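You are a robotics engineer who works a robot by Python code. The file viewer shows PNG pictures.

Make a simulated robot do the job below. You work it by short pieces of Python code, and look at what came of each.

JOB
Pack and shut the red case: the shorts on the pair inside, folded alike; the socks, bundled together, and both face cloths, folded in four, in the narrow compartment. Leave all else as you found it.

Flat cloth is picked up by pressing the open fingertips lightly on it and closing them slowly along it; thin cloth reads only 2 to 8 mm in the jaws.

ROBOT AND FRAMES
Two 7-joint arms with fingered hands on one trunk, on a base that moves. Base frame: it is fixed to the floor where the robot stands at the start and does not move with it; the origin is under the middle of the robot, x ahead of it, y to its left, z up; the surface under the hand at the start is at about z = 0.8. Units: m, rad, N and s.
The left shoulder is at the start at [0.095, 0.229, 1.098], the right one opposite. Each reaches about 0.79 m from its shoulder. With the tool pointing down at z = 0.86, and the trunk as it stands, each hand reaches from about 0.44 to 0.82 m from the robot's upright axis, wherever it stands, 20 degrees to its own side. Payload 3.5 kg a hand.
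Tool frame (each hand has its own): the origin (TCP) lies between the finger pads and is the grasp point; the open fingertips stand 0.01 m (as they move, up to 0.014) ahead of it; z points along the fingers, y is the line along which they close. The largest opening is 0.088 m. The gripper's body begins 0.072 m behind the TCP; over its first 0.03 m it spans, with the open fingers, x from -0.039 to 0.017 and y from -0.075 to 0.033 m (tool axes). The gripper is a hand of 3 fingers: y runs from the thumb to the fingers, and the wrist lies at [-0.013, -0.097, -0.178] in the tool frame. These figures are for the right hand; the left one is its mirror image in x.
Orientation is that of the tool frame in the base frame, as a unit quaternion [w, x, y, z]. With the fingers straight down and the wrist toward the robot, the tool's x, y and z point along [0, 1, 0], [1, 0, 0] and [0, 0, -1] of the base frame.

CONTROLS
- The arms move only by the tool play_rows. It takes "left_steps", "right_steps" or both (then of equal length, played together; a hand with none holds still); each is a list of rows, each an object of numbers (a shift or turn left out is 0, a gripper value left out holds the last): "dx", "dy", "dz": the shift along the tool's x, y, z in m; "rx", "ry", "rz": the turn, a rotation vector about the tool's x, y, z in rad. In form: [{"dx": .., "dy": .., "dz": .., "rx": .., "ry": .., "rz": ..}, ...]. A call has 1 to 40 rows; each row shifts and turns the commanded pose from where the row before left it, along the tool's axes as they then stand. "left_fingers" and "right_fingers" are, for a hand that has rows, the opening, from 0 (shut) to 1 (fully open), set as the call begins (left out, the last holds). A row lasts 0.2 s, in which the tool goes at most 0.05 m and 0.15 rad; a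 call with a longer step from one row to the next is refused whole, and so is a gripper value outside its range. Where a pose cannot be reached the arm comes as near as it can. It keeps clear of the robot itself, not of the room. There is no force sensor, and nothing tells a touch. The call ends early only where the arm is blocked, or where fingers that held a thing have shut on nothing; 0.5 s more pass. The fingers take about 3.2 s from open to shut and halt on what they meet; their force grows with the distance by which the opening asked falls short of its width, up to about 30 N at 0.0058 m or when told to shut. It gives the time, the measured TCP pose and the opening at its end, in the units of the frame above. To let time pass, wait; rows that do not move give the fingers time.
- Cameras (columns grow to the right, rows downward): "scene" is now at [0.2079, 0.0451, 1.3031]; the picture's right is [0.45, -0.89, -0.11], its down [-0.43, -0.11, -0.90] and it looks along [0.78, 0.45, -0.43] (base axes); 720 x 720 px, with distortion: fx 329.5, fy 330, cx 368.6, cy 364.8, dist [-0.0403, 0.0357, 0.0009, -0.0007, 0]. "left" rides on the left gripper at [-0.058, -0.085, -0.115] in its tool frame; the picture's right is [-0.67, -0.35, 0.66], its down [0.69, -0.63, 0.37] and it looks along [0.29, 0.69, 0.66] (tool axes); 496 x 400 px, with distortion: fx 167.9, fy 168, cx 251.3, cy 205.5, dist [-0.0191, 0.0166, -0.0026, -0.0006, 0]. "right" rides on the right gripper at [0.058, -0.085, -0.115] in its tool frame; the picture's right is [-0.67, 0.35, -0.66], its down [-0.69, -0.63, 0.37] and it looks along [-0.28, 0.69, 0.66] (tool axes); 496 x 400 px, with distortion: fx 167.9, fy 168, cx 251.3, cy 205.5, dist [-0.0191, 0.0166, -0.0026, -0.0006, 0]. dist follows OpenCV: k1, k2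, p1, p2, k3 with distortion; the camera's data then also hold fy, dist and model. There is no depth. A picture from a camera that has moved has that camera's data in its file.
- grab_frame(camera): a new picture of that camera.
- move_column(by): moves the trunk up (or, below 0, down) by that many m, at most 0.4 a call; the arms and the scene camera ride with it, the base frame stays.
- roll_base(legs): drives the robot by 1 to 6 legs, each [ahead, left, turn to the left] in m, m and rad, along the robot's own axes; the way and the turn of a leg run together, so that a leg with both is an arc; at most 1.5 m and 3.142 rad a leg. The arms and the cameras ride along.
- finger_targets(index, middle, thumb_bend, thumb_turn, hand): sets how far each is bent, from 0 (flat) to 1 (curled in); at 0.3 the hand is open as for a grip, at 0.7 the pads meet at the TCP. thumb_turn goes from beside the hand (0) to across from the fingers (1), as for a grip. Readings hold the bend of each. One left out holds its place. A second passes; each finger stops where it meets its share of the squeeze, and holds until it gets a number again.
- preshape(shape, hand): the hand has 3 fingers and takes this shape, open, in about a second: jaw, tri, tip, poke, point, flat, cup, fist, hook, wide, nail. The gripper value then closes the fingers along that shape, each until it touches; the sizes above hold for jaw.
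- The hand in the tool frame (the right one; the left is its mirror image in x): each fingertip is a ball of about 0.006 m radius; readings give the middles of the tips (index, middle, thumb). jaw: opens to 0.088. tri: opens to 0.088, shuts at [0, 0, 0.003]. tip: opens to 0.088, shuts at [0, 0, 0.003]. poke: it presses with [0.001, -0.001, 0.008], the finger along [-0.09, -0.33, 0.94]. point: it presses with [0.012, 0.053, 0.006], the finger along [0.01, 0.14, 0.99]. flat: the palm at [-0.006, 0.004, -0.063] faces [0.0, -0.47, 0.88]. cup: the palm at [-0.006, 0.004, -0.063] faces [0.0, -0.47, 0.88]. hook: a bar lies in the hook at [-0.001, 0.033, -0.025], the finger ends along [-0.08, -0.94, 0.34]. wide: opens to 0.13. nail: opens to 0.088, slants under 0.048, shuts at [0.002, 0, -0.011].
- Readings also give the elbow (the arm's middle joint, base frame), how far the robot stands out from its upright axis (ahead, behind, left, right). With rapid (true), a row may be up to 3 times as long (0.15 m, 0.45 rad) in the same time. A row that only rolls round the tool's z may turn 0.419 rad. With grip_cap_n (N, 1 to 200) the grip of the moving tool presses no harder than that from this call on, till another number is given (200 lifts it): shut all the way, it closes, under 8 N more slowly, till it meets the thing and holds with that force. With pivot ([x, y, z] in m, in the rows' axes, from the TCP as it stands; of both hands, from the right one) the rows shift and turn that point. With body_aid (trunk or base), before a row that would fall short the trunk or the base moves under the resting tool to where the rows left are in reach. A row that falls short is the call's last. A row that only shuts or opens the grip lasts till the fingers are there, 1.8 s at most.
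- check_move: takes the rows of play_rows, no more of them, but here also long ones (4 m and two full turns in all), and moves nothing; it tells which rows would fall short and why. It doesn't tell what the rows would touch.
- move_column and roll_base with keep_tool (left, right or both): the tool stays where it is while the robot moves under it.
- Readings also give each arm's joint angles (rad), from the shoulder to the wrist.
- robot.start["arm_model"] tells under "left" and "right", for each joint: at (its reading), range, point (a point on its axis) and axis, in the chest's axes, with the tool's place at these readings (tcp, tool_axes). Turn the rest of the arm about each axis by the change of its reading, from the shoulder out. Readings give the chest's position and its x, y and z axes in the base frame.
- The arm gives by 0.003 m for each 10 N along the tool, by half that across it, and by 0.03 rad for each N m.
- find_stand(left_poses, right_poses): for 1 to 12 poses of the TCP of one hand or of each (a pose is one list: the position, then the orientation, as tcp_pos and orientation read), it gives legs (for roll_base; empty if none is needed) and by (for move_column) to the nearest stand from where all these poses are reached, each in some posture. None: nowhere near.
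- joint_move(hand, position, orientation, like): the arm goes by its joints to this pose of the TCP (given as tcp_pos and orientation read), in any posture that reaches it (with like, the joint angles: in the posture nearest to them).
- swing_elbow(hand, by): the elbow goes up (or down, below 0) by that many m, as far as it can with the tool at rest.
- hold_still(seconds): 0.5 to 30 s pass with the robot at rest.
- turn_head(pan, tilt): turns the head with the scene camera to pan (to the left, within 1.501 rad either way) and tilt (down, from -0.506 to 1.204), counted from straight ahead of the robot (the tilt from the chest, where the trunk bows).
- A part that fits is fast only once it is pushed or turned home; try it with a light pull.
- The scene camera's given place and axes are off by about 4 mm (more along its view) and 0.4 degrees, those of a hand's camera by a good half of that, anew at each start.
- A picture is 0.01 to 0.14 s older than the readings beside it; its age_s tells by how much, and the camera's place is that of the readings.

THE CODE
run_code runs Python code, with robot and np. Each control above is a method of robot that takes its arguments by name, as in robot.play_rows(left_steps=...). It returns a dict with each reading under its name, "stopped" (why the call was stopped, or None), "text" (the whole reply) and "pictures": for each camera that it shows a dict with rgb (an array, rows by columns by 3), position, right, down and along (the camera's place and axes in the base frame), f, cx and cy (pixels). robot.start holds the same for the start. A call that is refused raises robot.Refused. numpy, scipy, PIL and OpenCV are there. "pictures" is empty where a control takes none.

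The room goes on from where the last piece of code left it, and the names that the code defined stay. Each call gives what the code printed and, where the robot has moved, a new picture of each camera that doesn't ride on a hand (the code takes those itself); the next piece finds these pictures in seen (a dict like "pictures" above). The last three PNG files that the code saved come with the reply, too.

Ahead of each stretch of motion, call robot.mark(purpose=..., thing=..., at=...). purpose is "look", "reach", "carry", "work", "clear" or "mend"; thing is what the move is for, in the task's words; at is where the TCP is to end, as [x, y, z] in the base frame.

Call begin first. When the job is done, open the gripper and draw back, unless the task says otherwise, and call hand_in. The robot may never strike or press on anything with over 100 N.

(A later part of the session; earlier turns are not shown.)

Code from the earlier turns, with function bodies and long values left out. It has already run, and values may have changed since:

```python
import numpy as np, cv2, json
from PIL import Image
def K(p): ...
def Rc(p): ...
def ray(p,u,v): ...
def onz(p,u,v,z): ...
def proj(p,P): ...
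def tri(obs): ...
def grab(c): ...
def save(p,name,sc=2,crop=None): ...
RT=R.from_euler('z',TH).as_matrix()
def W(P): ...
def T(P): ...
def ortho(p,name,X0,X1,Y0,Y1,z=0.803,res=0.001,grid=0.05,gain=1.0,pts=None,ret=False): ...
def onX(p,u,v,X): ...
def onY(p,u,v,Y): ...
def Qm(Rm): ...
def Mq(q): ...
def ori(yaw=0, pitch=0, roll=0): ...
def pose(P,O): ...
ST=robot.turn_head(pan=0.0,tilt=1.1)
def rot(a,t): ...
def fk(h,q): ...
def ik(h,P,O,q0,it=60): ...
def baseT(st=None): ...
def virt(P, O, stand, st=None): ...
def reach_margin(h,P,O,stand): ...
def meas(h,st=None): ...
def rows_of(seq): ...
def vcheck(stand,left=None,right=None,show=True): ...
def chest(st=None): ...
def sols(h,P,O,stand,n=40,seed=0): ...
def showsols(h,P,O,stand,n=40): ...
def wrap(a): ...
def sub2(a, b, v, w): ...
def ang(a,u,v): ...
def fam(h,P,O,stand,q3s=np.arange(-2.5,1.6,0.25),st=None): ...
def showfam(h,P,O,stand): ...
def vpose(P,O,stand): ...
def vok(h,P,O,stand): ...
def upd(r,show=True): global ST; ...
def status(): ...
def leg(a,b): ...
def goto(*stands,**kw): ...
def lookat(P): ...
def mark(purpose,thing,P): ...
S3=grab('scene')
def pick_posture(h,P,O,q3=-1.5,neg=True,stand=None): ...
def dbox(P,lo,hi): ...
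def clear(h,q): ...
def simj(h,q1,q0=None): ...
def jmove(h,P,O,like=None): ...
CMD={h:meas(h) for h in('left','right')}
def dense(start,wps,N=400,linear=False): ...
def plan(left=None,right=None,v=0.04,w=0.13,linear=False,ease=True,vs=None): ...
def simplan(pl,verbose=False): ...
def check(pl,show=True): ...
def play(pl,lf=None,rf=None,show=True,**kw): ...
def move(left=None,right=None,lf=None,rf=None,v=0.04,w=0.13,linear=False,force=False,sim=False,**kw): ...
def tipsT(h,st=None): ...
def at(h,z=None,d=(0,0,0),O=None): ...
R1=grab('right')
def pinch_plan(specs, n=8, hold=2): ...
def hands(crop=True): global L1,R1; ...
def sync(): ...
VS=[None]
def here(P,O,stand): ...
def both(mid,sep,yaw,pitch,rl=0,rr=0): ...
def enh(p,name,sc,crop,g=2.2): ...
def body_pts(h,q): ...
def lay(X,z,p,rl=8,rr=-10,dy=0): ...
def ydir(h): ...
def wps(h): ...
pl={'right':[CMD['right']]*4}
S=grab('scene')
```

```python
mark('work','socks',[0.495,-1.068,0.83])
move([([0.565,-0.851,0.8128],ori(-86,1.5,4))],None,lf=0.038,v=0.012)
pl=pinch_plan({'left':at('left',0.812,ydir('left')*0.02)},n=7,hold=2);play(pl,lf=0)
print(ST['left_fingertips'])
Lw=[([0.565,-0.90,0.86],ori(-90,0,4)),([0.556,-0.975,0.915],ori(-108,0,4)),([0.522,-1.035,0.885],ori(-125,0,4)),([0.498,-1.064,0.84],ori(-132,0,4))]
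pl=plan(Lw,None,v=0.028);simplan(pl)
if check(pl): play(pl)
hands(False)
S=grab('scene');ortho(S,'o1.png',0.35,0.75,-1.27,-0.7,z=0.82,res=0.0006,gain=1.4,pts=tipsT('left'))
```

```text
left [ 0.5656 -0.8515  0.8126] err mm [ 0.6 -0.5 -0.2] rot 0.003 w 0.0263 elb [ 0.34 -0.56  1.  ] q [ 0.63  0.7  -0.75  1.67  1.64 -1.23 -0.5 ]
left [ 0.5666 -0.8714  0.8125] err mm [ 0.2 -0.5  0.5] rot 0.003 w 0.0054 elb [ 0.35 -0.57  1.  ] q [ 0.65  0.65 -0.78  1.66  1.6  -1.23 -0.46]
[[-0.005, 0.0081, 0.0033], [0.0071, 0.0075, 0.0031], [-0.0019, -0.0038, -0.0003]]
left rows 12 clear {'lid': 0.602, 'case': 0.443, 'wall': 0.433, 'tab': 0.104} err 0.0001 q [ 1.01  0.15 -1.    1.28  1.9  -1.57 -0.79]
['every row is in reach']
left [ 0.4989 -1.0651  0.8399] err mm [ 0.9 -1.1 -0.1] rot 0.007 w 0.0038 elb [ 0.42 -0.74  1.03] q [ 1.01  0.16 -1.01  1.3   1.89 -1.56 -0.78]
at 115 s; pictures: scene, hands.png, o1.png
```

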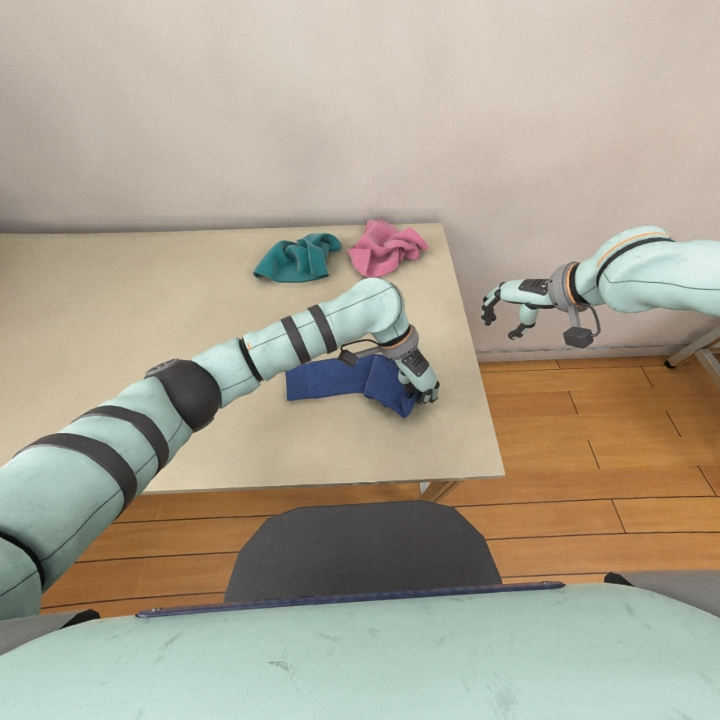

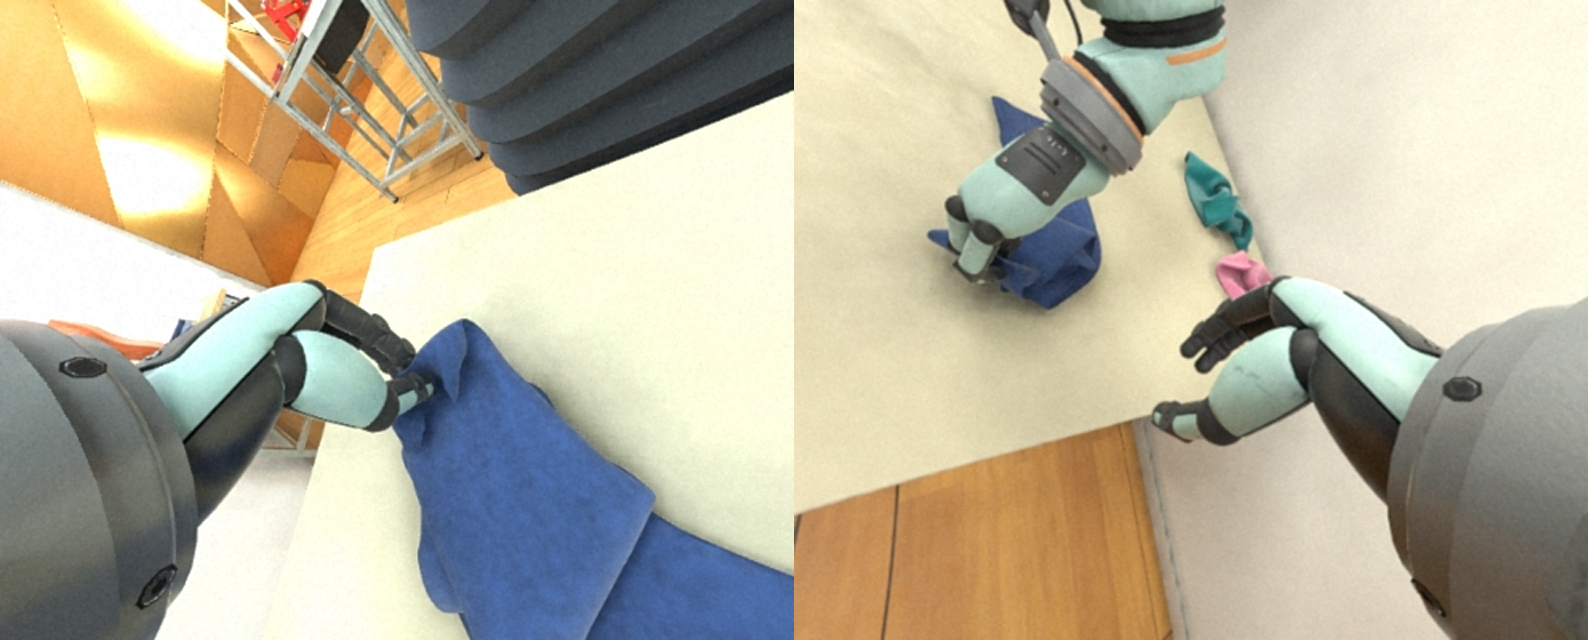

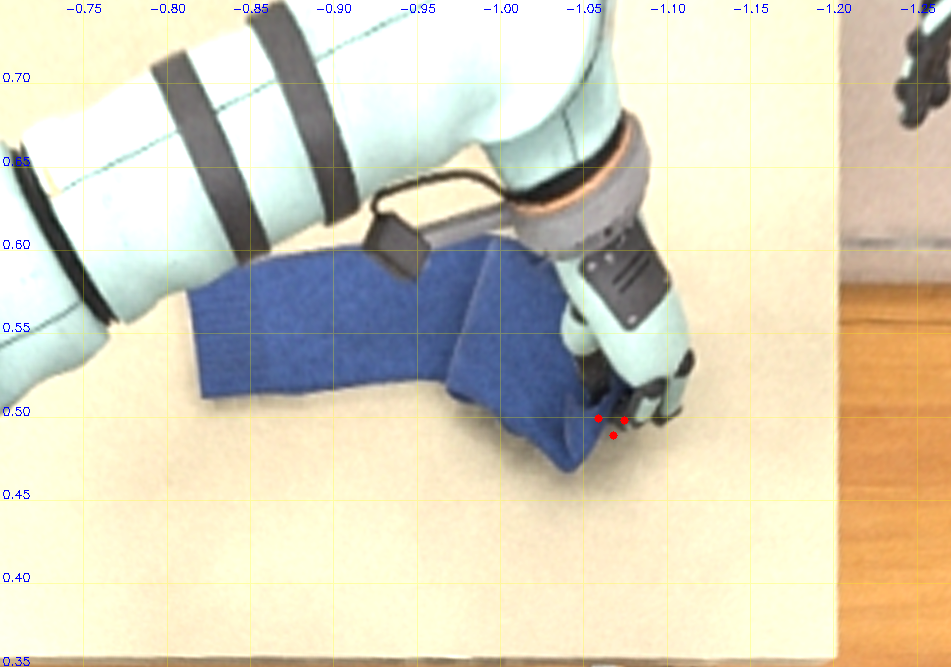

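```python
yd=ydir('left')
move([at('left',0.83,yd*0.006,ori(-132,5,4))],None,v=0.01)
pl=pinch_plan({'left':at('left',0.822,yd*0.055)},n=6,hold=0);play(pl,lf=0.03)
mark('mend','socks',[0.556,-0.85,0.811])
move([at('left',0.87,yd*0.005),([0.52,-1.0,0.92],ori(-115,0,4)),([0.555,-0.87,0.88],ori(-88,1.5,4)),([0.556,-0.85,0.828],ori(-86,1.5,4))],None,lf=0.038)
hands(False)
S=grab('scene');ortho(S,'o1.png',0.35,0.75,-1.27,-0.7,z=0.81,res=0.0006,gain=1.4,pts=tipsT('left'))
```

```text
left [ 0.4952 -1.0692  0.8293] err mm [ 1.2 -0.7 -0.7] rot 0.003 w 0.0038 elb [ 0.41 -0.74  1.01] q [ 0.97  0.14 -0.97  1.23  1.94 -1.56 -0.88]
left [ 0.4577 -1.1105  0.8219] err mm [ 0.5 -1.2 -0.1] rot 0.003 w 0.0317 elb [ 0.4  -0.77  1.01] q [ 0.95  0.04 -1.03  1.24  1.84 -1.48 -0.82]
left [ 0.5565 -0.8503  0.8273] err mm [ 0.5 -0.3 -0.7] rot 0.005 w 0.0374 elb [ 0.34 -0.55  1.01] q [ 0.62  0.73 -0.74  1.74  1.64 -1.26 -0.43]
at 120 s; pictures: scene, hands.png, o1.png
```

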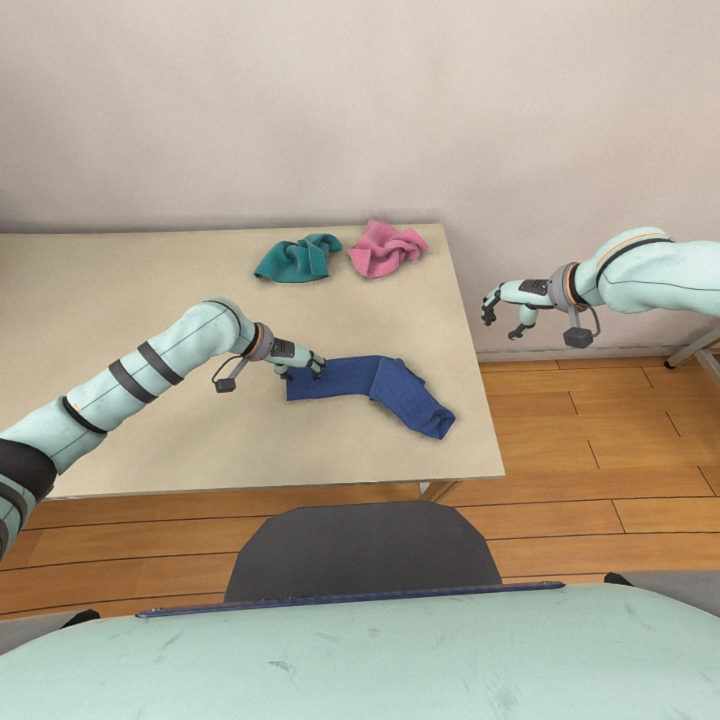

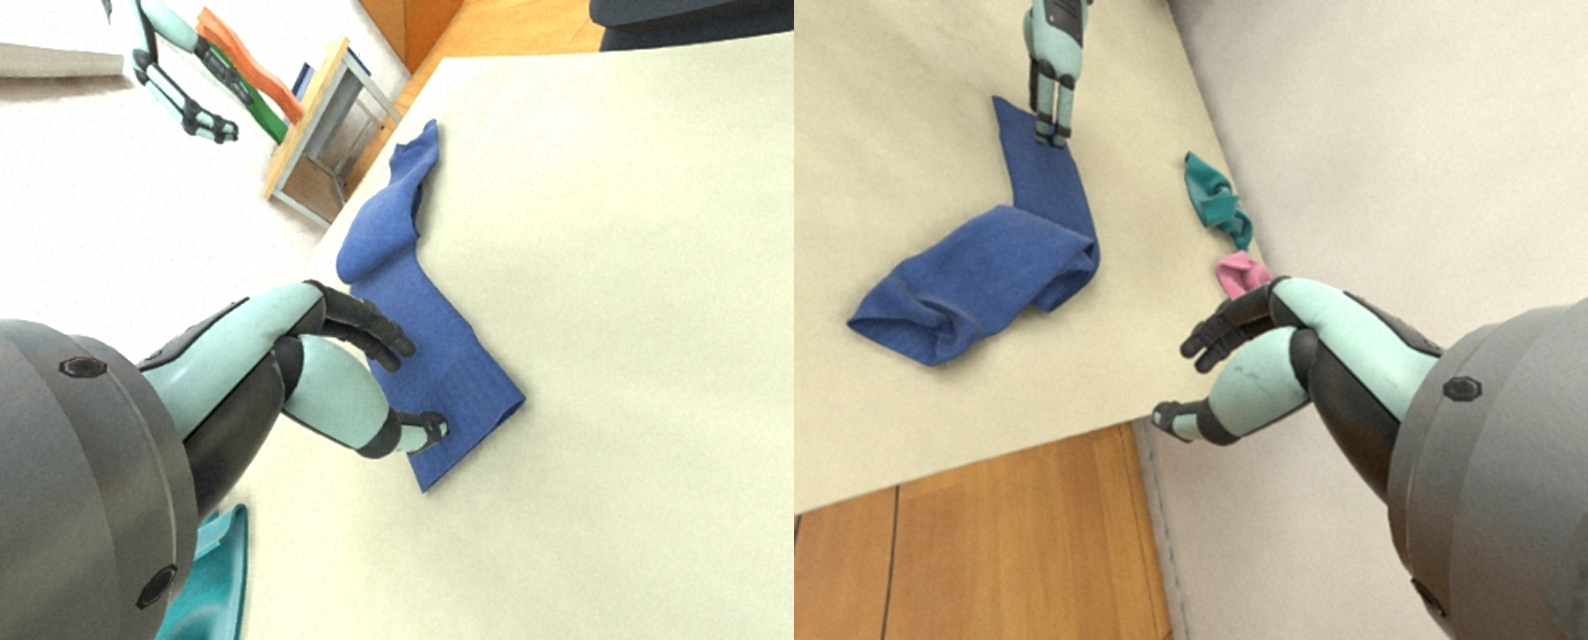

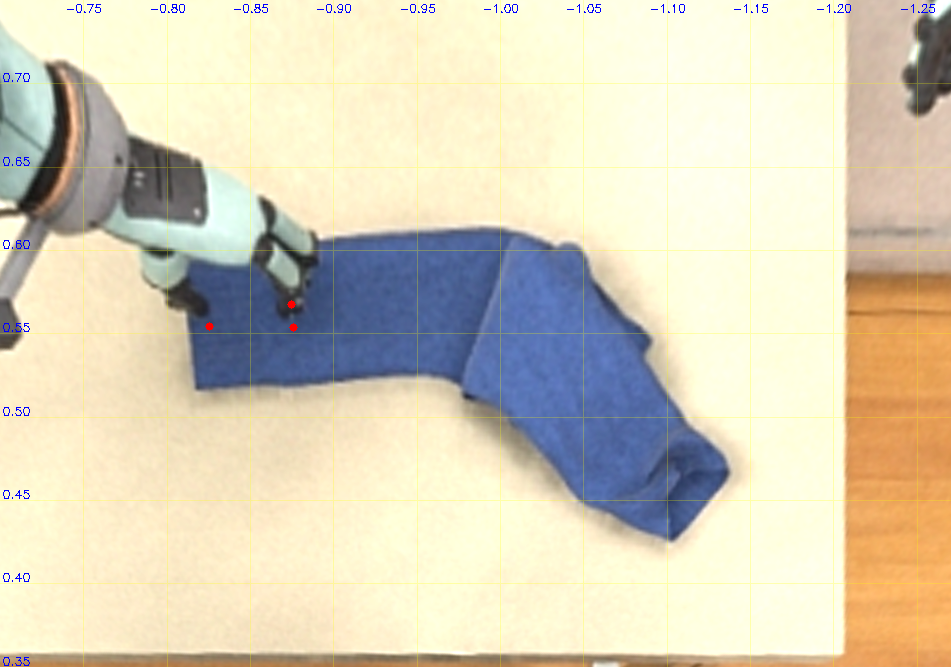

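```python
move([([0.555,-0.849,0.811],ori(-86,1.5,4))],None,v=0.012)
pl=pinch_plan({'left':at('left',0.8103,ydir('left')*0.02)},n=7,hold=2);play(pl,lf=0)
mark('work','socks',[0.495,-1.068,0.835])
Lw=[([0.557,-0.90,0.86],ori(-90,0,4)),([0.553,-0.972,0.915],ori(-108,0,4)),([0.526,-1.032,0.888],ori(-125,0,4)),([0.504,-1.062,0.845],ori(-132,3,4))]
move(Lw,None,v=0.028)
hands(False)
S=grab('scene');ortho(S,'o1.png',0.35,0.75,-1.27,-0.7,z=0.82,res=0.0006,gain=1.4,pts=tipsT('left'))
```

```text
left [ 0.5555 -0.8493  0.8111] err mm [ 0.5 -0.3  0.1] rot 0.005 w 0.0374 elb [ 0.33 -0.55  1.  ] q [ 0.6   0.71 -0.75  1.7   1.62 -1.23 -0.48]
left [ 0.5567 -0.8702  0.8116] err mm [ 0.3 -1.2  1.3] rot 0.003 w 0.0 elb [ 0.34 -0.57  1.  ] q [ 0.62  0.65 -0.76  1.7   1.58 -1.25 -0.43]
left [ 0.5048 -1.0632  0.8441] err mm [ 0.8 -1.2 -0.9] rot 0.004 w 0.0 elb [ 0.42 -0.74  1.02] q [ 1.    0.16 -0.97  1.26  1.94 -1.58 -0.82]
at 126 s; pictures: scene, hands.png, o1.png
```

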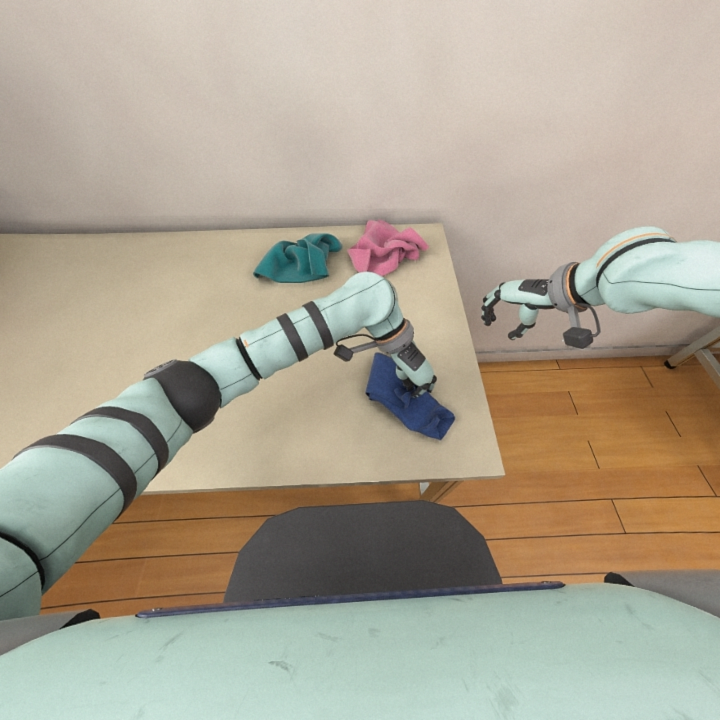

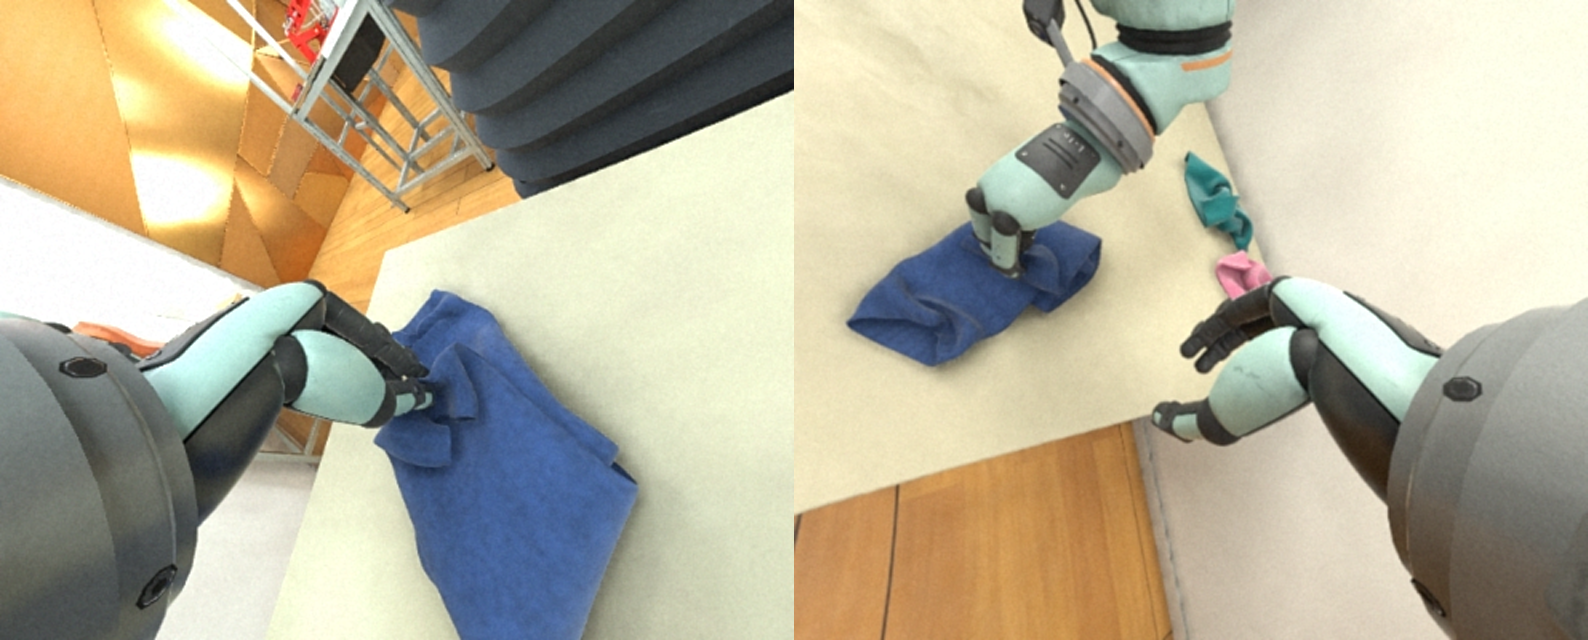

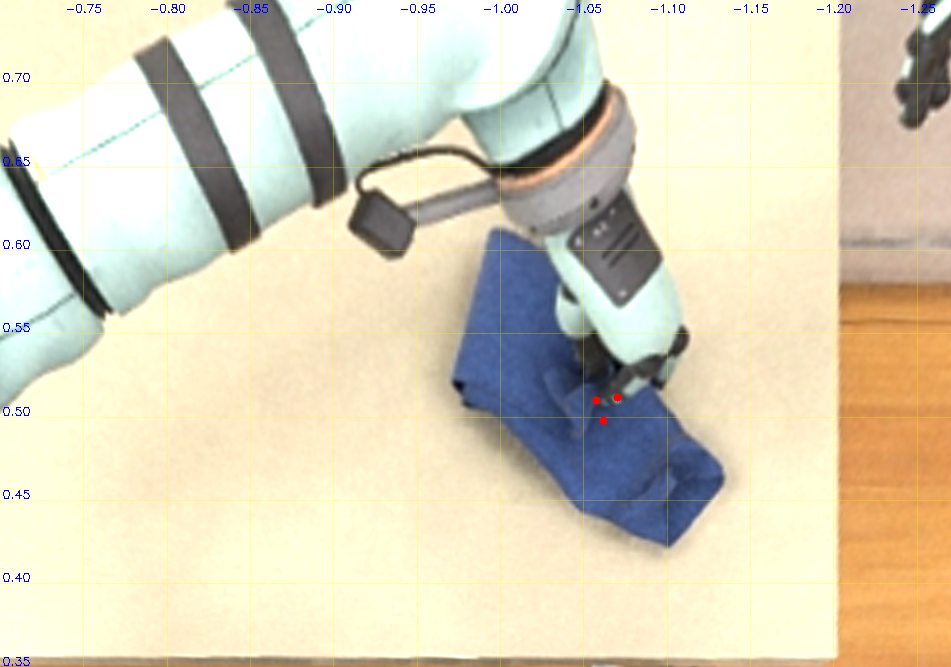

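```python
yd=ydir('left')
move([at('left',0.838,yd*0.012,ori(-132,5,4))],None,v=0.012)
pl=pinch_plan({'left':at('left',0.828,yd*0.055)},n=6,hold=0);play(pl,lf=0.03)
mark('clear','socks',[0.55,-0.75,0.96])
move([at('left',0.88,yd*0.005),([0.52,-0.95,0.95],ori(-100,0,4)),([0.56,-0.72,0.98],ori(-50,0,4))],None)
hands(False)
S=grab('scene');ortho(S,'o1.png',0.35,0.75,-1.27,-0.8,z=0.82,res=0.0005,gain=1.6)
```

```text
left [ 0.4965 -1.0711  0.8366] err mm [ 0.5 -0.1 -1.4] rot 0.007 w 0.0 elb [ 0.42 -0.74  1.02] q [ 0.98  0.14 -0.97  1.25  1.94 -1.56 -0.86]
left [ 0.4598 -1.1118  0.8269] err mm [ 0.6  0.  -1.1] rot 0.007 w 0.0302 elb [ 0.4  -0.77  1.01] q [ 0.96  0.04 -1.02  1.25  1.84 -1.48 -0.8 ]
left [ 0.56   -0.7197  0.9786] err mm [-0.   0.3 -1.4] rot 0.005 w 0.0302 elb [ 0.29 -0.45  1.12] q [ 0.56  1.24 -0.45  2.14  1.65 -1.27  0.32]
at 134 s; pictures: scene, hands.png, o1.png
```

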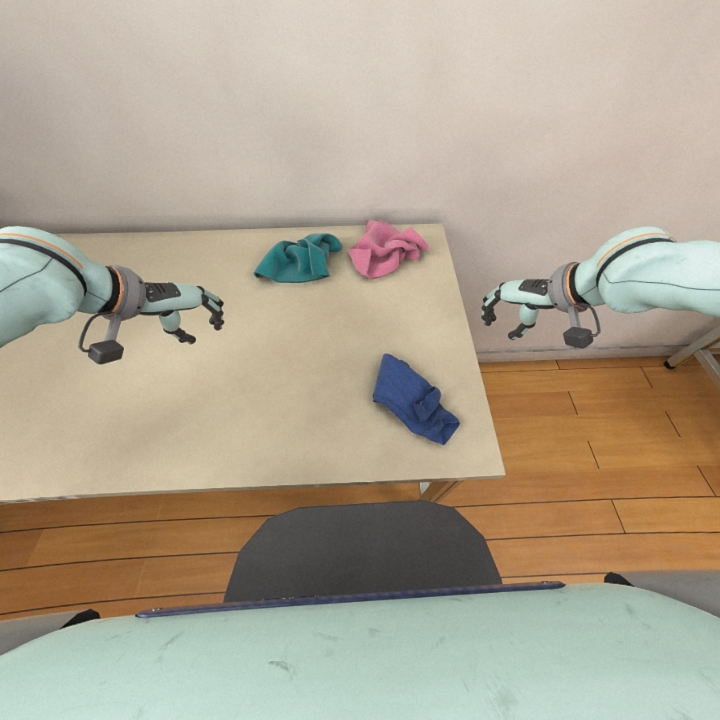

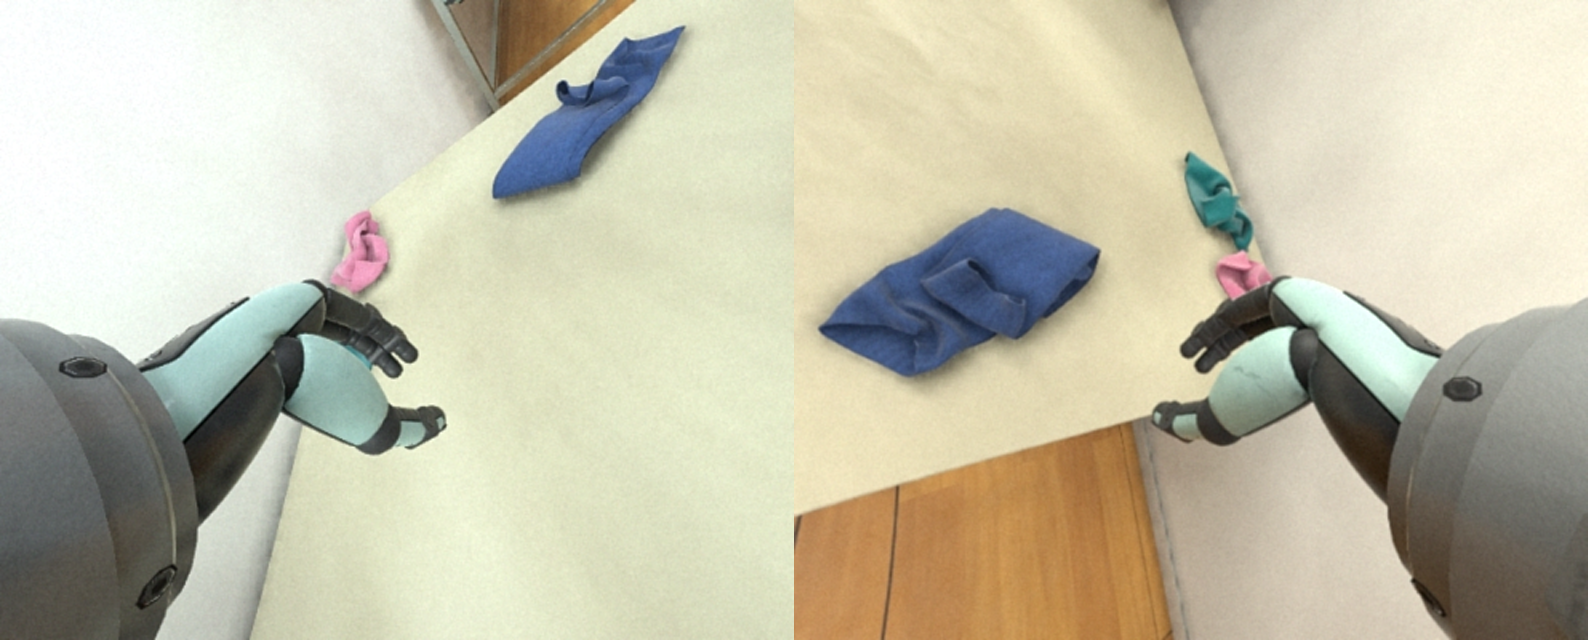

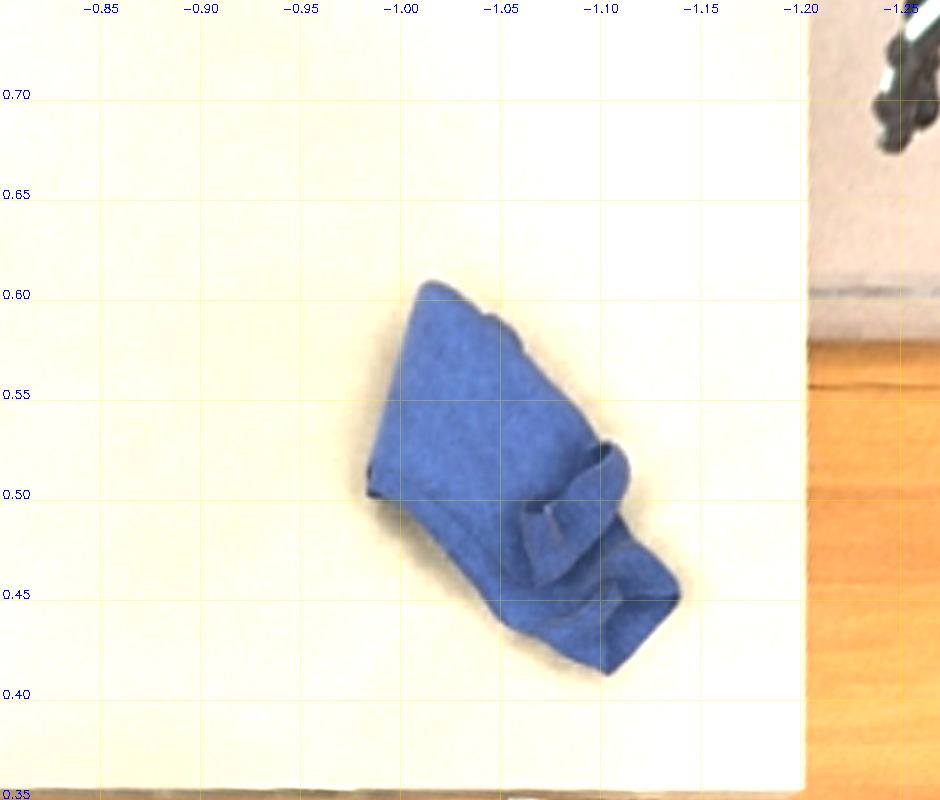

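```python
mark('reach','socks',[0.533,-1.04,0.812])
upd(robot.preshape(shape='wide',hand='right'),False);print(ST['right_gripper_width'],ST['right_fingertips'])
pl=plan(None,[([0.54,-1.08,0.92],ori(55,0)),([0.534,-1.039,0.85],ori(58,0))]);check(pl)
r=robot.play_rows(right_steps=rows_of(pl['right']),right_fingers=0.82);upd(r);CMD['right']=pl['right'][-1]
print(ST['right_fingertips'],tipsT('right'))
hands(False)
ortho(R1,'o2.png',0.40,0.65,-1.18,-0.93,z=0.815,res=0.0004,gain=1.3,pts=tipsT('right'))
```

```text
0.128 [[0.0047, 0.069, -0.0109], [-0.0093, 0.0685, -0.0101], [-0.0011, -0.0698, -0.0113]]
['every row is in reach']
t 137.0 base [ 0.124 -0.955  0.309] trunk [-0.274, 0.18]
left [ 0.56   -0.7194  0.9785] w 0.0302 elbow [ 0.29 -0.45  1.12] q [ 0.56  1.24 -0.44  2.15  1.66 -1.27  0.33]
right [ 0.5349 -1.0395  0.8487] w 0.1067 elbow [ 0.4  -1.39  1.11] q [ 1.04  0.97 -1.37  2.02  1.07 -0.82  0.68]
[[0.0057, 0.0586, -0.0027], [-0.0089, 0.0589, -0.0018], [0.0002, -0.0586, -0.004]] [[ 0.5611 -0.9868  0.8515]
 [ 0.5736 -0.9943  0.8506]
 [ 0.5036 -1.0891  0.8526]]
at 137 s; pictures: scene, hands.png, o2.png
```

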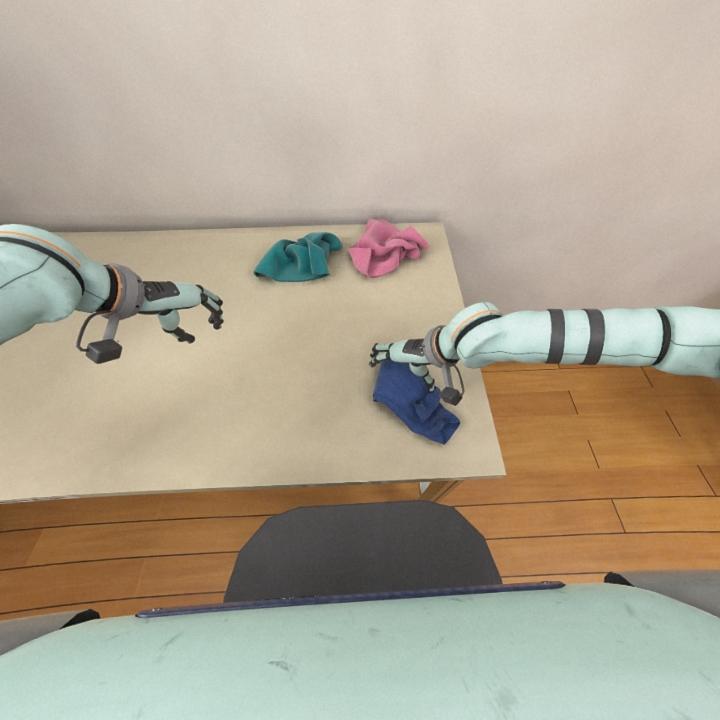

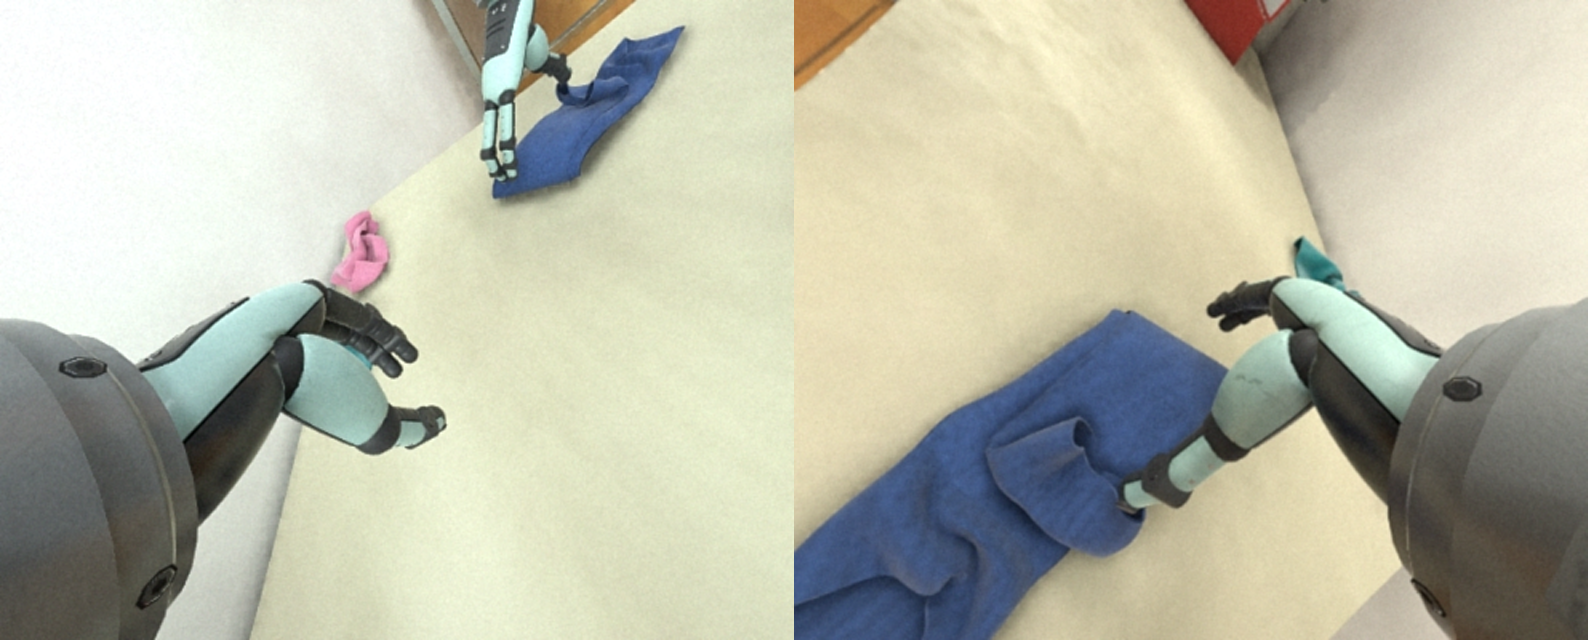

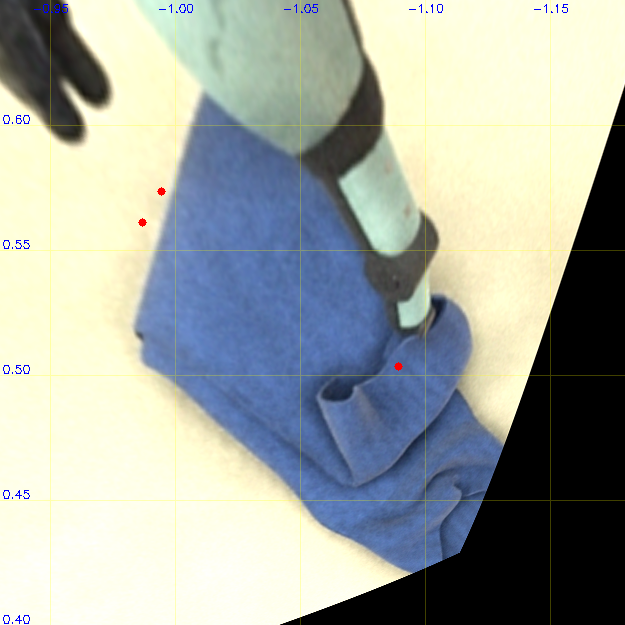

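```python
move(None,[([0.528,-1.039,0.83],ori(58,-2)),([0.526,-1.039,0.8092],ori(58,-2))],v=0.015)
print(tipsT('right'))
P=CMD['right'][0];seq=[CMD['right']]+[(np.array([P[0],P[1],z]),ori(58,-2)) for z in [0.811,0.8125,0.8135]+[0.8135]*13]
r=robot.play_rows(right_steps=rows_of(seq),right_fingers=0.0);upd(r);CMD['right']=seq[-1]
print(ST['right_fingertips'])
hands(False);Image.open('hands.png').save('h0.png')
mark('carry','socks',[0.545,0.0,0.83])
move(None,[at('right',0.93)],v=0.025)
hands(False)
```

```text
right [ 0.5272 -1.0398  0.8085] err mm [ 1.2 -0.8 -0.7] rot 0.003 w 0.1069 elb [ 0.4  -1.38  1.09] q [ 0.98  0.9  -1.4   1.95  1.   -0.82  0.67]
[[ 0.5535 -0.987   0.8091]
 [ 0.566  -0.9945  0.8082]
 [ 0.4961 -1.0892  0.8146]]
t 142.0 base [ 0.124 -0.955  0.309] trunk [-0.274, 0.18]
left [ 0.5599 -0.7191  0.9784] w 0.0302 elbow [ 0.29 -0.45  1.12] q [ 0.57  1.24 -0.44  2.14  1.66 -1.28  0.33]
right [ 0.527  -1.0393  0.8138] w 0.0205 elbow [ 0.4  -1.38  1.09] q [ 0.99  0.91 -1.39  1.96  1.01 -0.83  0.68]
[[0.0053, 0.0058, 0.0044], [-0.0086, 0.0087, 0.0042], [-0.0005, -0.032, 0.0024]]
right [ 0.5269 -1.04    0.9288] err mm [ 0.9 -1.  -1.2] rot 0.003 w 0.0 elb [ 0.41 -1.39  1.17] q [ 1.22  1.06 -1.32  2.17  1.3  -0.98  0.77]
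at 144 s; pictures: scene, h0.png, hands.png
```

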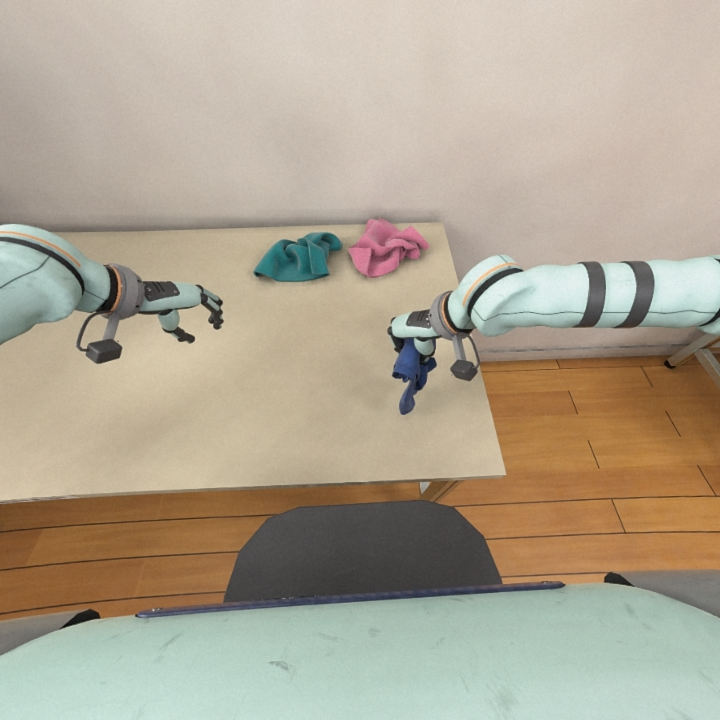

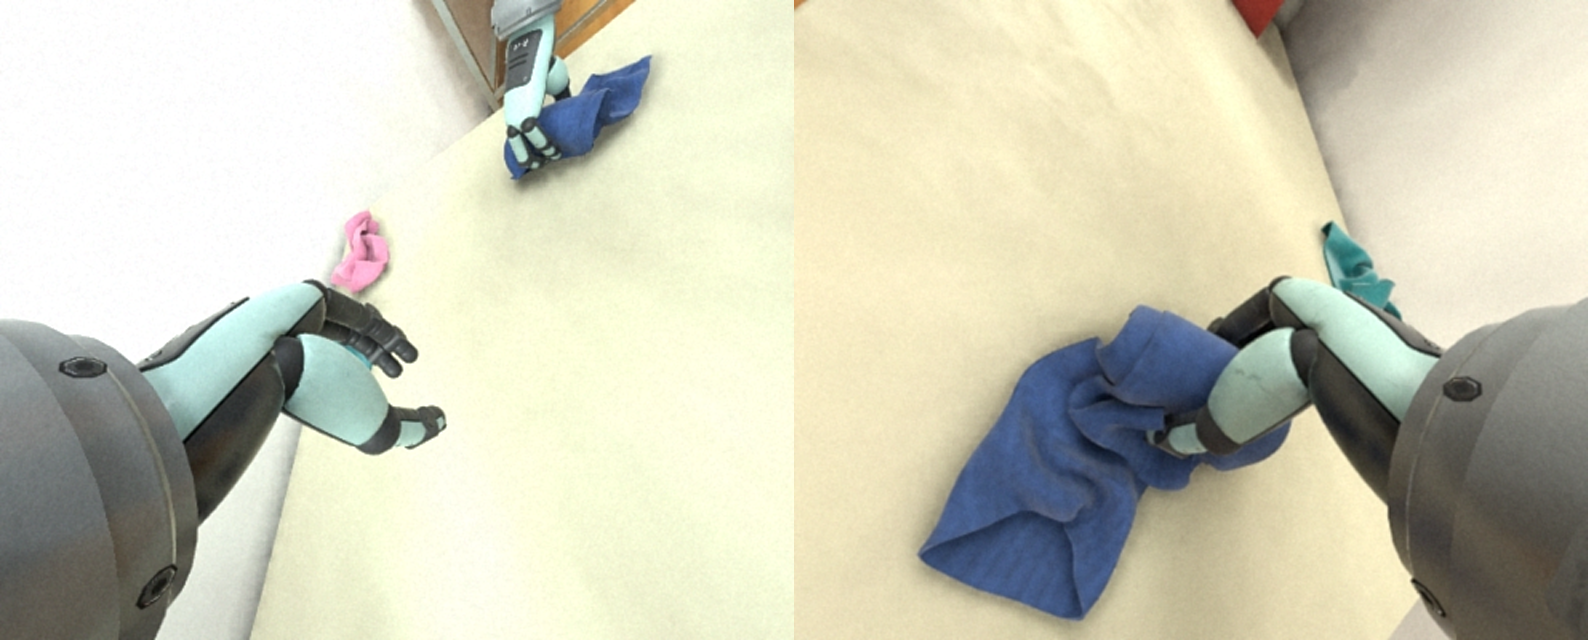

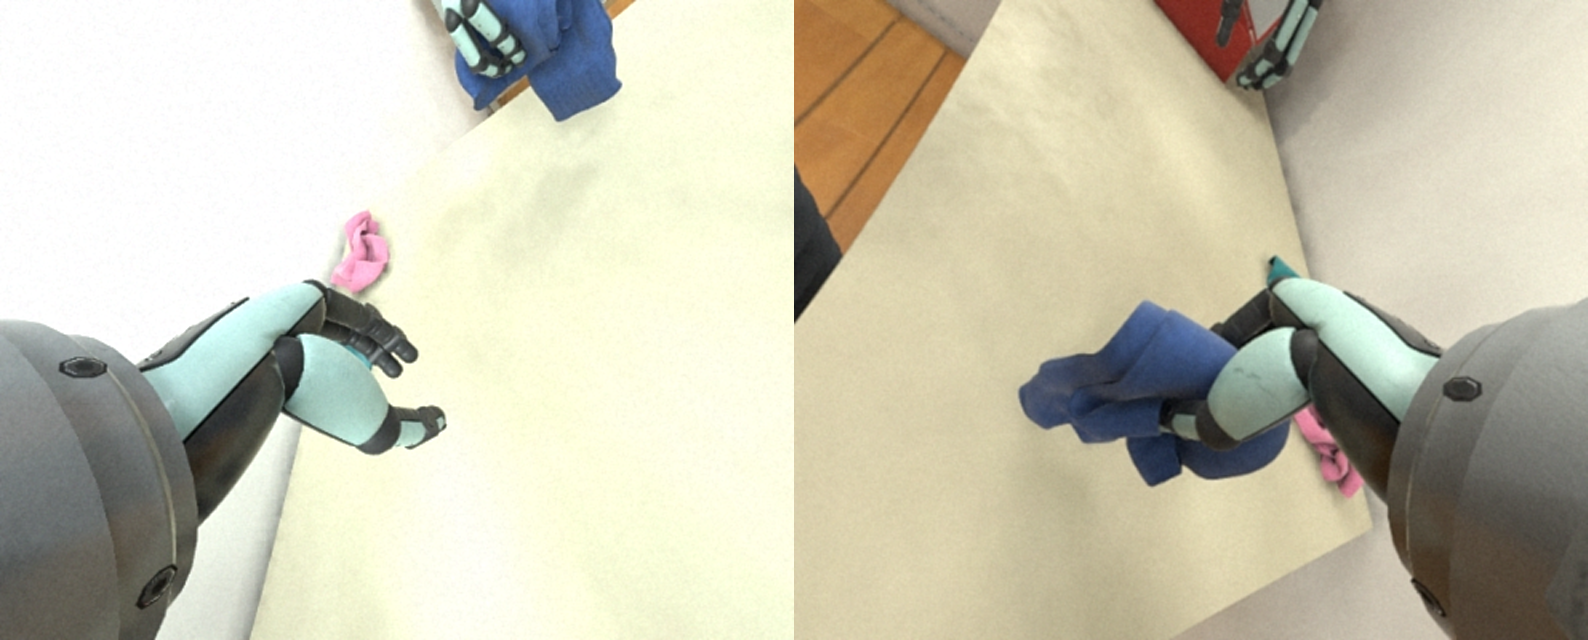

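```python
Ss=[grab('scene') for i in range(4)];S5=dict(Ss[0]);S5['rgb']=np.mean([a['rgb'] for a in Ss],0).astype(np.uint8)
save(S5,'a.png',7.5,(245,210,440,292))
save(S3,'b.png',7.5,(480,200,670,290))
```

```text
at 146 s; pictures: a.png, b.png
```

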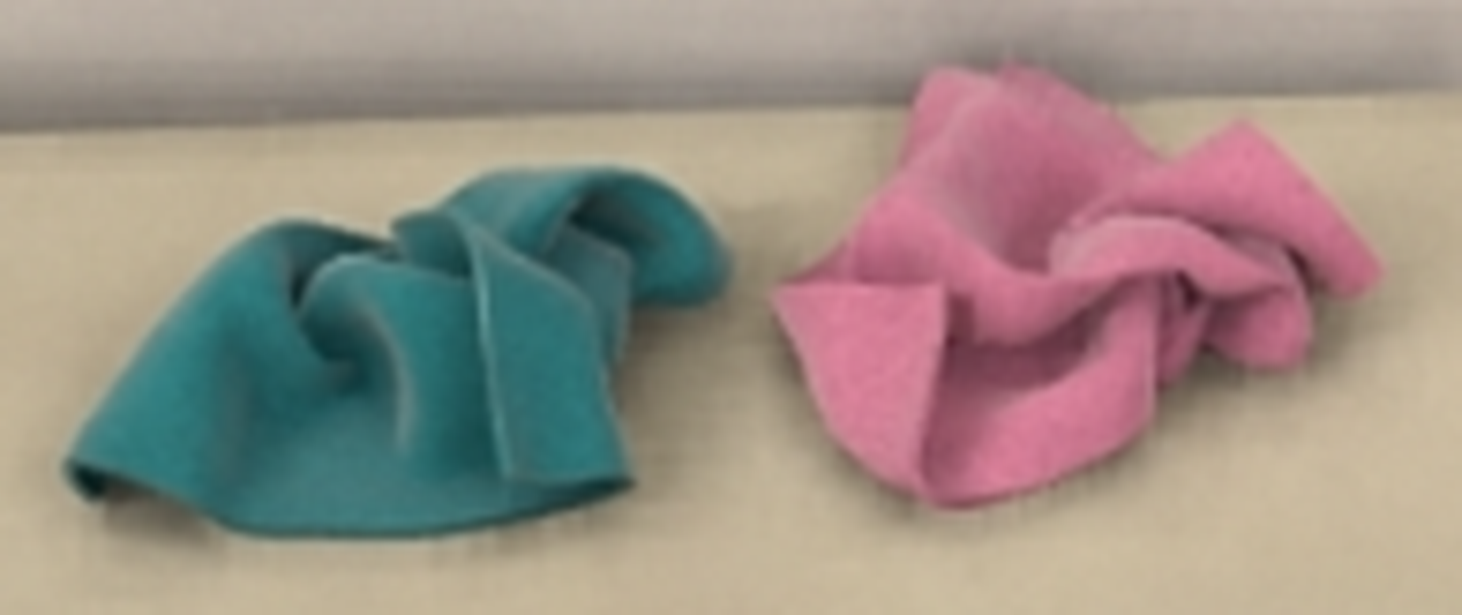

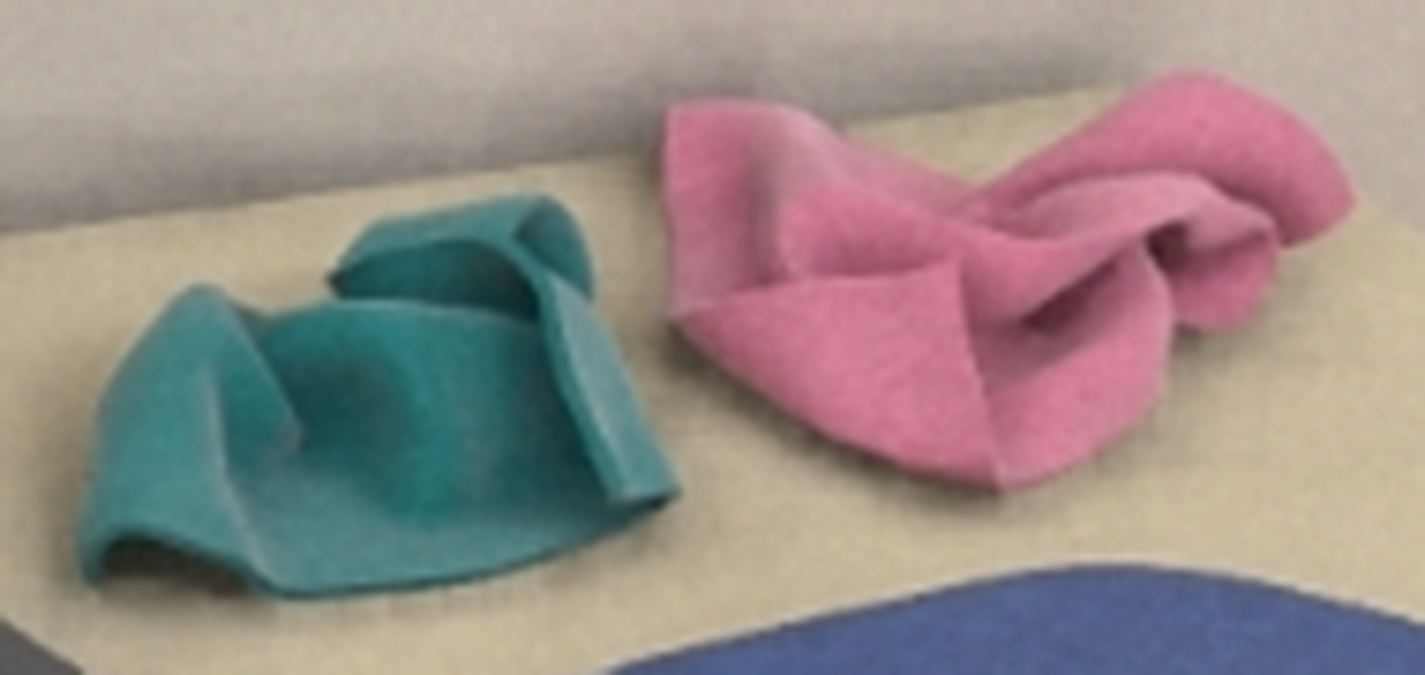

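```python
SD=(0.115,-0.15,np.radians(12))
Rc_=here([0.60,0.02,1.04],ori(58,0),SD);Lc_=here([0.52,0.27,1.03],ori(-20,0,4),SD)
pl=plan([Lc_],[Rc_]);simplan(pl);check(pl)
def endq(pl,h):
    c,Rch=chest();q=np.array(ST[h+'_joint angles'])
    for P,O in pl[h][1:]: q,e,_=ik(h,Rch.T@(W(P)-c),Rch.T@RT@O,q)
    return q
VS[0]=SD
for h in pl: q=endq(pl,h);print(h,clear(h,q),body_pts(h,q)[1][0])
VS[0]=None
r=vcheck(SD,None,[([0.60,0.02,1.04],ori(58,0)),([0.60,0.035,0.9],ori(58,0)),([0.53,0.005,0.83],ori(58,-8))])
```

```text
left rows 7 clear {'lid': 0.522, 'case': 0.388, 'wall': 0.423, 'tab': 0.263} err 0.0001 q [ 0.6   1.39 -0.35  1.95  1.76 -1.29  0.42]
right rows 7 clear {'lid': 0.784, 'case': 0.781, 'wall': 0.39, 'tab': 0.221} err 0.0001 q [ 1.6   0.57 -1.27  1.6   1.55 -1.2   0.98]
['every row is in reach']
left {'lid': 0.269, 'case': 0.118, 'wall': 0.05, 'tab': 0.308} [0.1587 0.3895 1.1623]
right {'lid': 0.188, 'case': 0.156, 'wall': 0.423, 'tab': 0.318} [ 0.5249 -0.3541  1.219 ]
every row is in reach
right fingertips at the last pose, as now bent (base frame): [[0.865, -0.586, 0.827], [0.879, -0.592, 0.826], [0.861, -0.611, 0.832]]
at 146 s; pictures: scene
```

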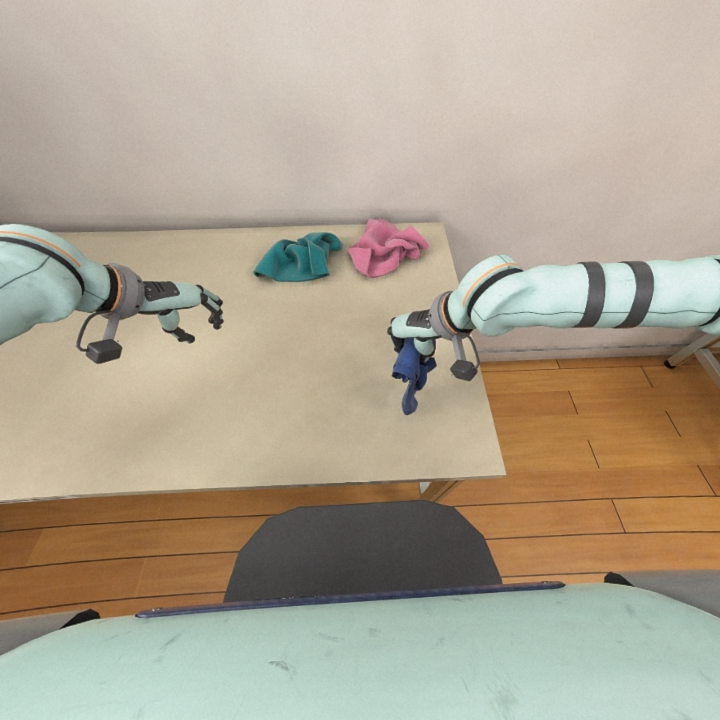

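```python
mark('carry','socks',[0.60,0.02,1.04])
play(pl)
VS[0]=SD;print(clear('left',np.array(ST['left_joint angles'])));VS[0]=None
goto((0.105,-0.555,6),(0.115,-0.155,12));sync()
lookat([0.6,0.0,0.85])
hands(False)
S=grab('scene');save(S,'a.png',3,(180,180,540,500))
```

```text
left [ 0.6049 -0.6256  1.0279] err mm [-0.4  0.5 -2.1] rot 0.006 w 0.0302 elb [ 0.27 -0.43  1.17] q [ 0.59  1.4  -0.36  1.96  1.75 -1.27  0.42]
right [ 0.6337 -0.8877  1.0391] err mm [ 0.7 -0.7 -0.9] rot 0.003 w 0.0 elb [ 0.48 -1.24  1.22] q [ 1.61  0.58 -1.28  1.61  1.55 -1.19  0.98]
{'lid': 0.272, 'case': 0.117, 'wall': 0.049, 'tab': 0.308}
t 153.2 base [ 0.121 -0.149 11.253] trunk [-0.275, 0.18]
left [0.5267 0.2711 1.0268] w 0.0302 elbow [0.16 0.39 1.17] q [ 0.59  1.4  -0.36  1.96  1.75 -1.27  0.42]
right [0.6054 0.0194 1.0386] w 0.0 elbow [ 0.53 -0.36  1.22] q [ 1.61  0.58 -1.28  1.61  1.55 -1.19  0.98]
at 155 s; pictures: scene, hands.png, a.png
```

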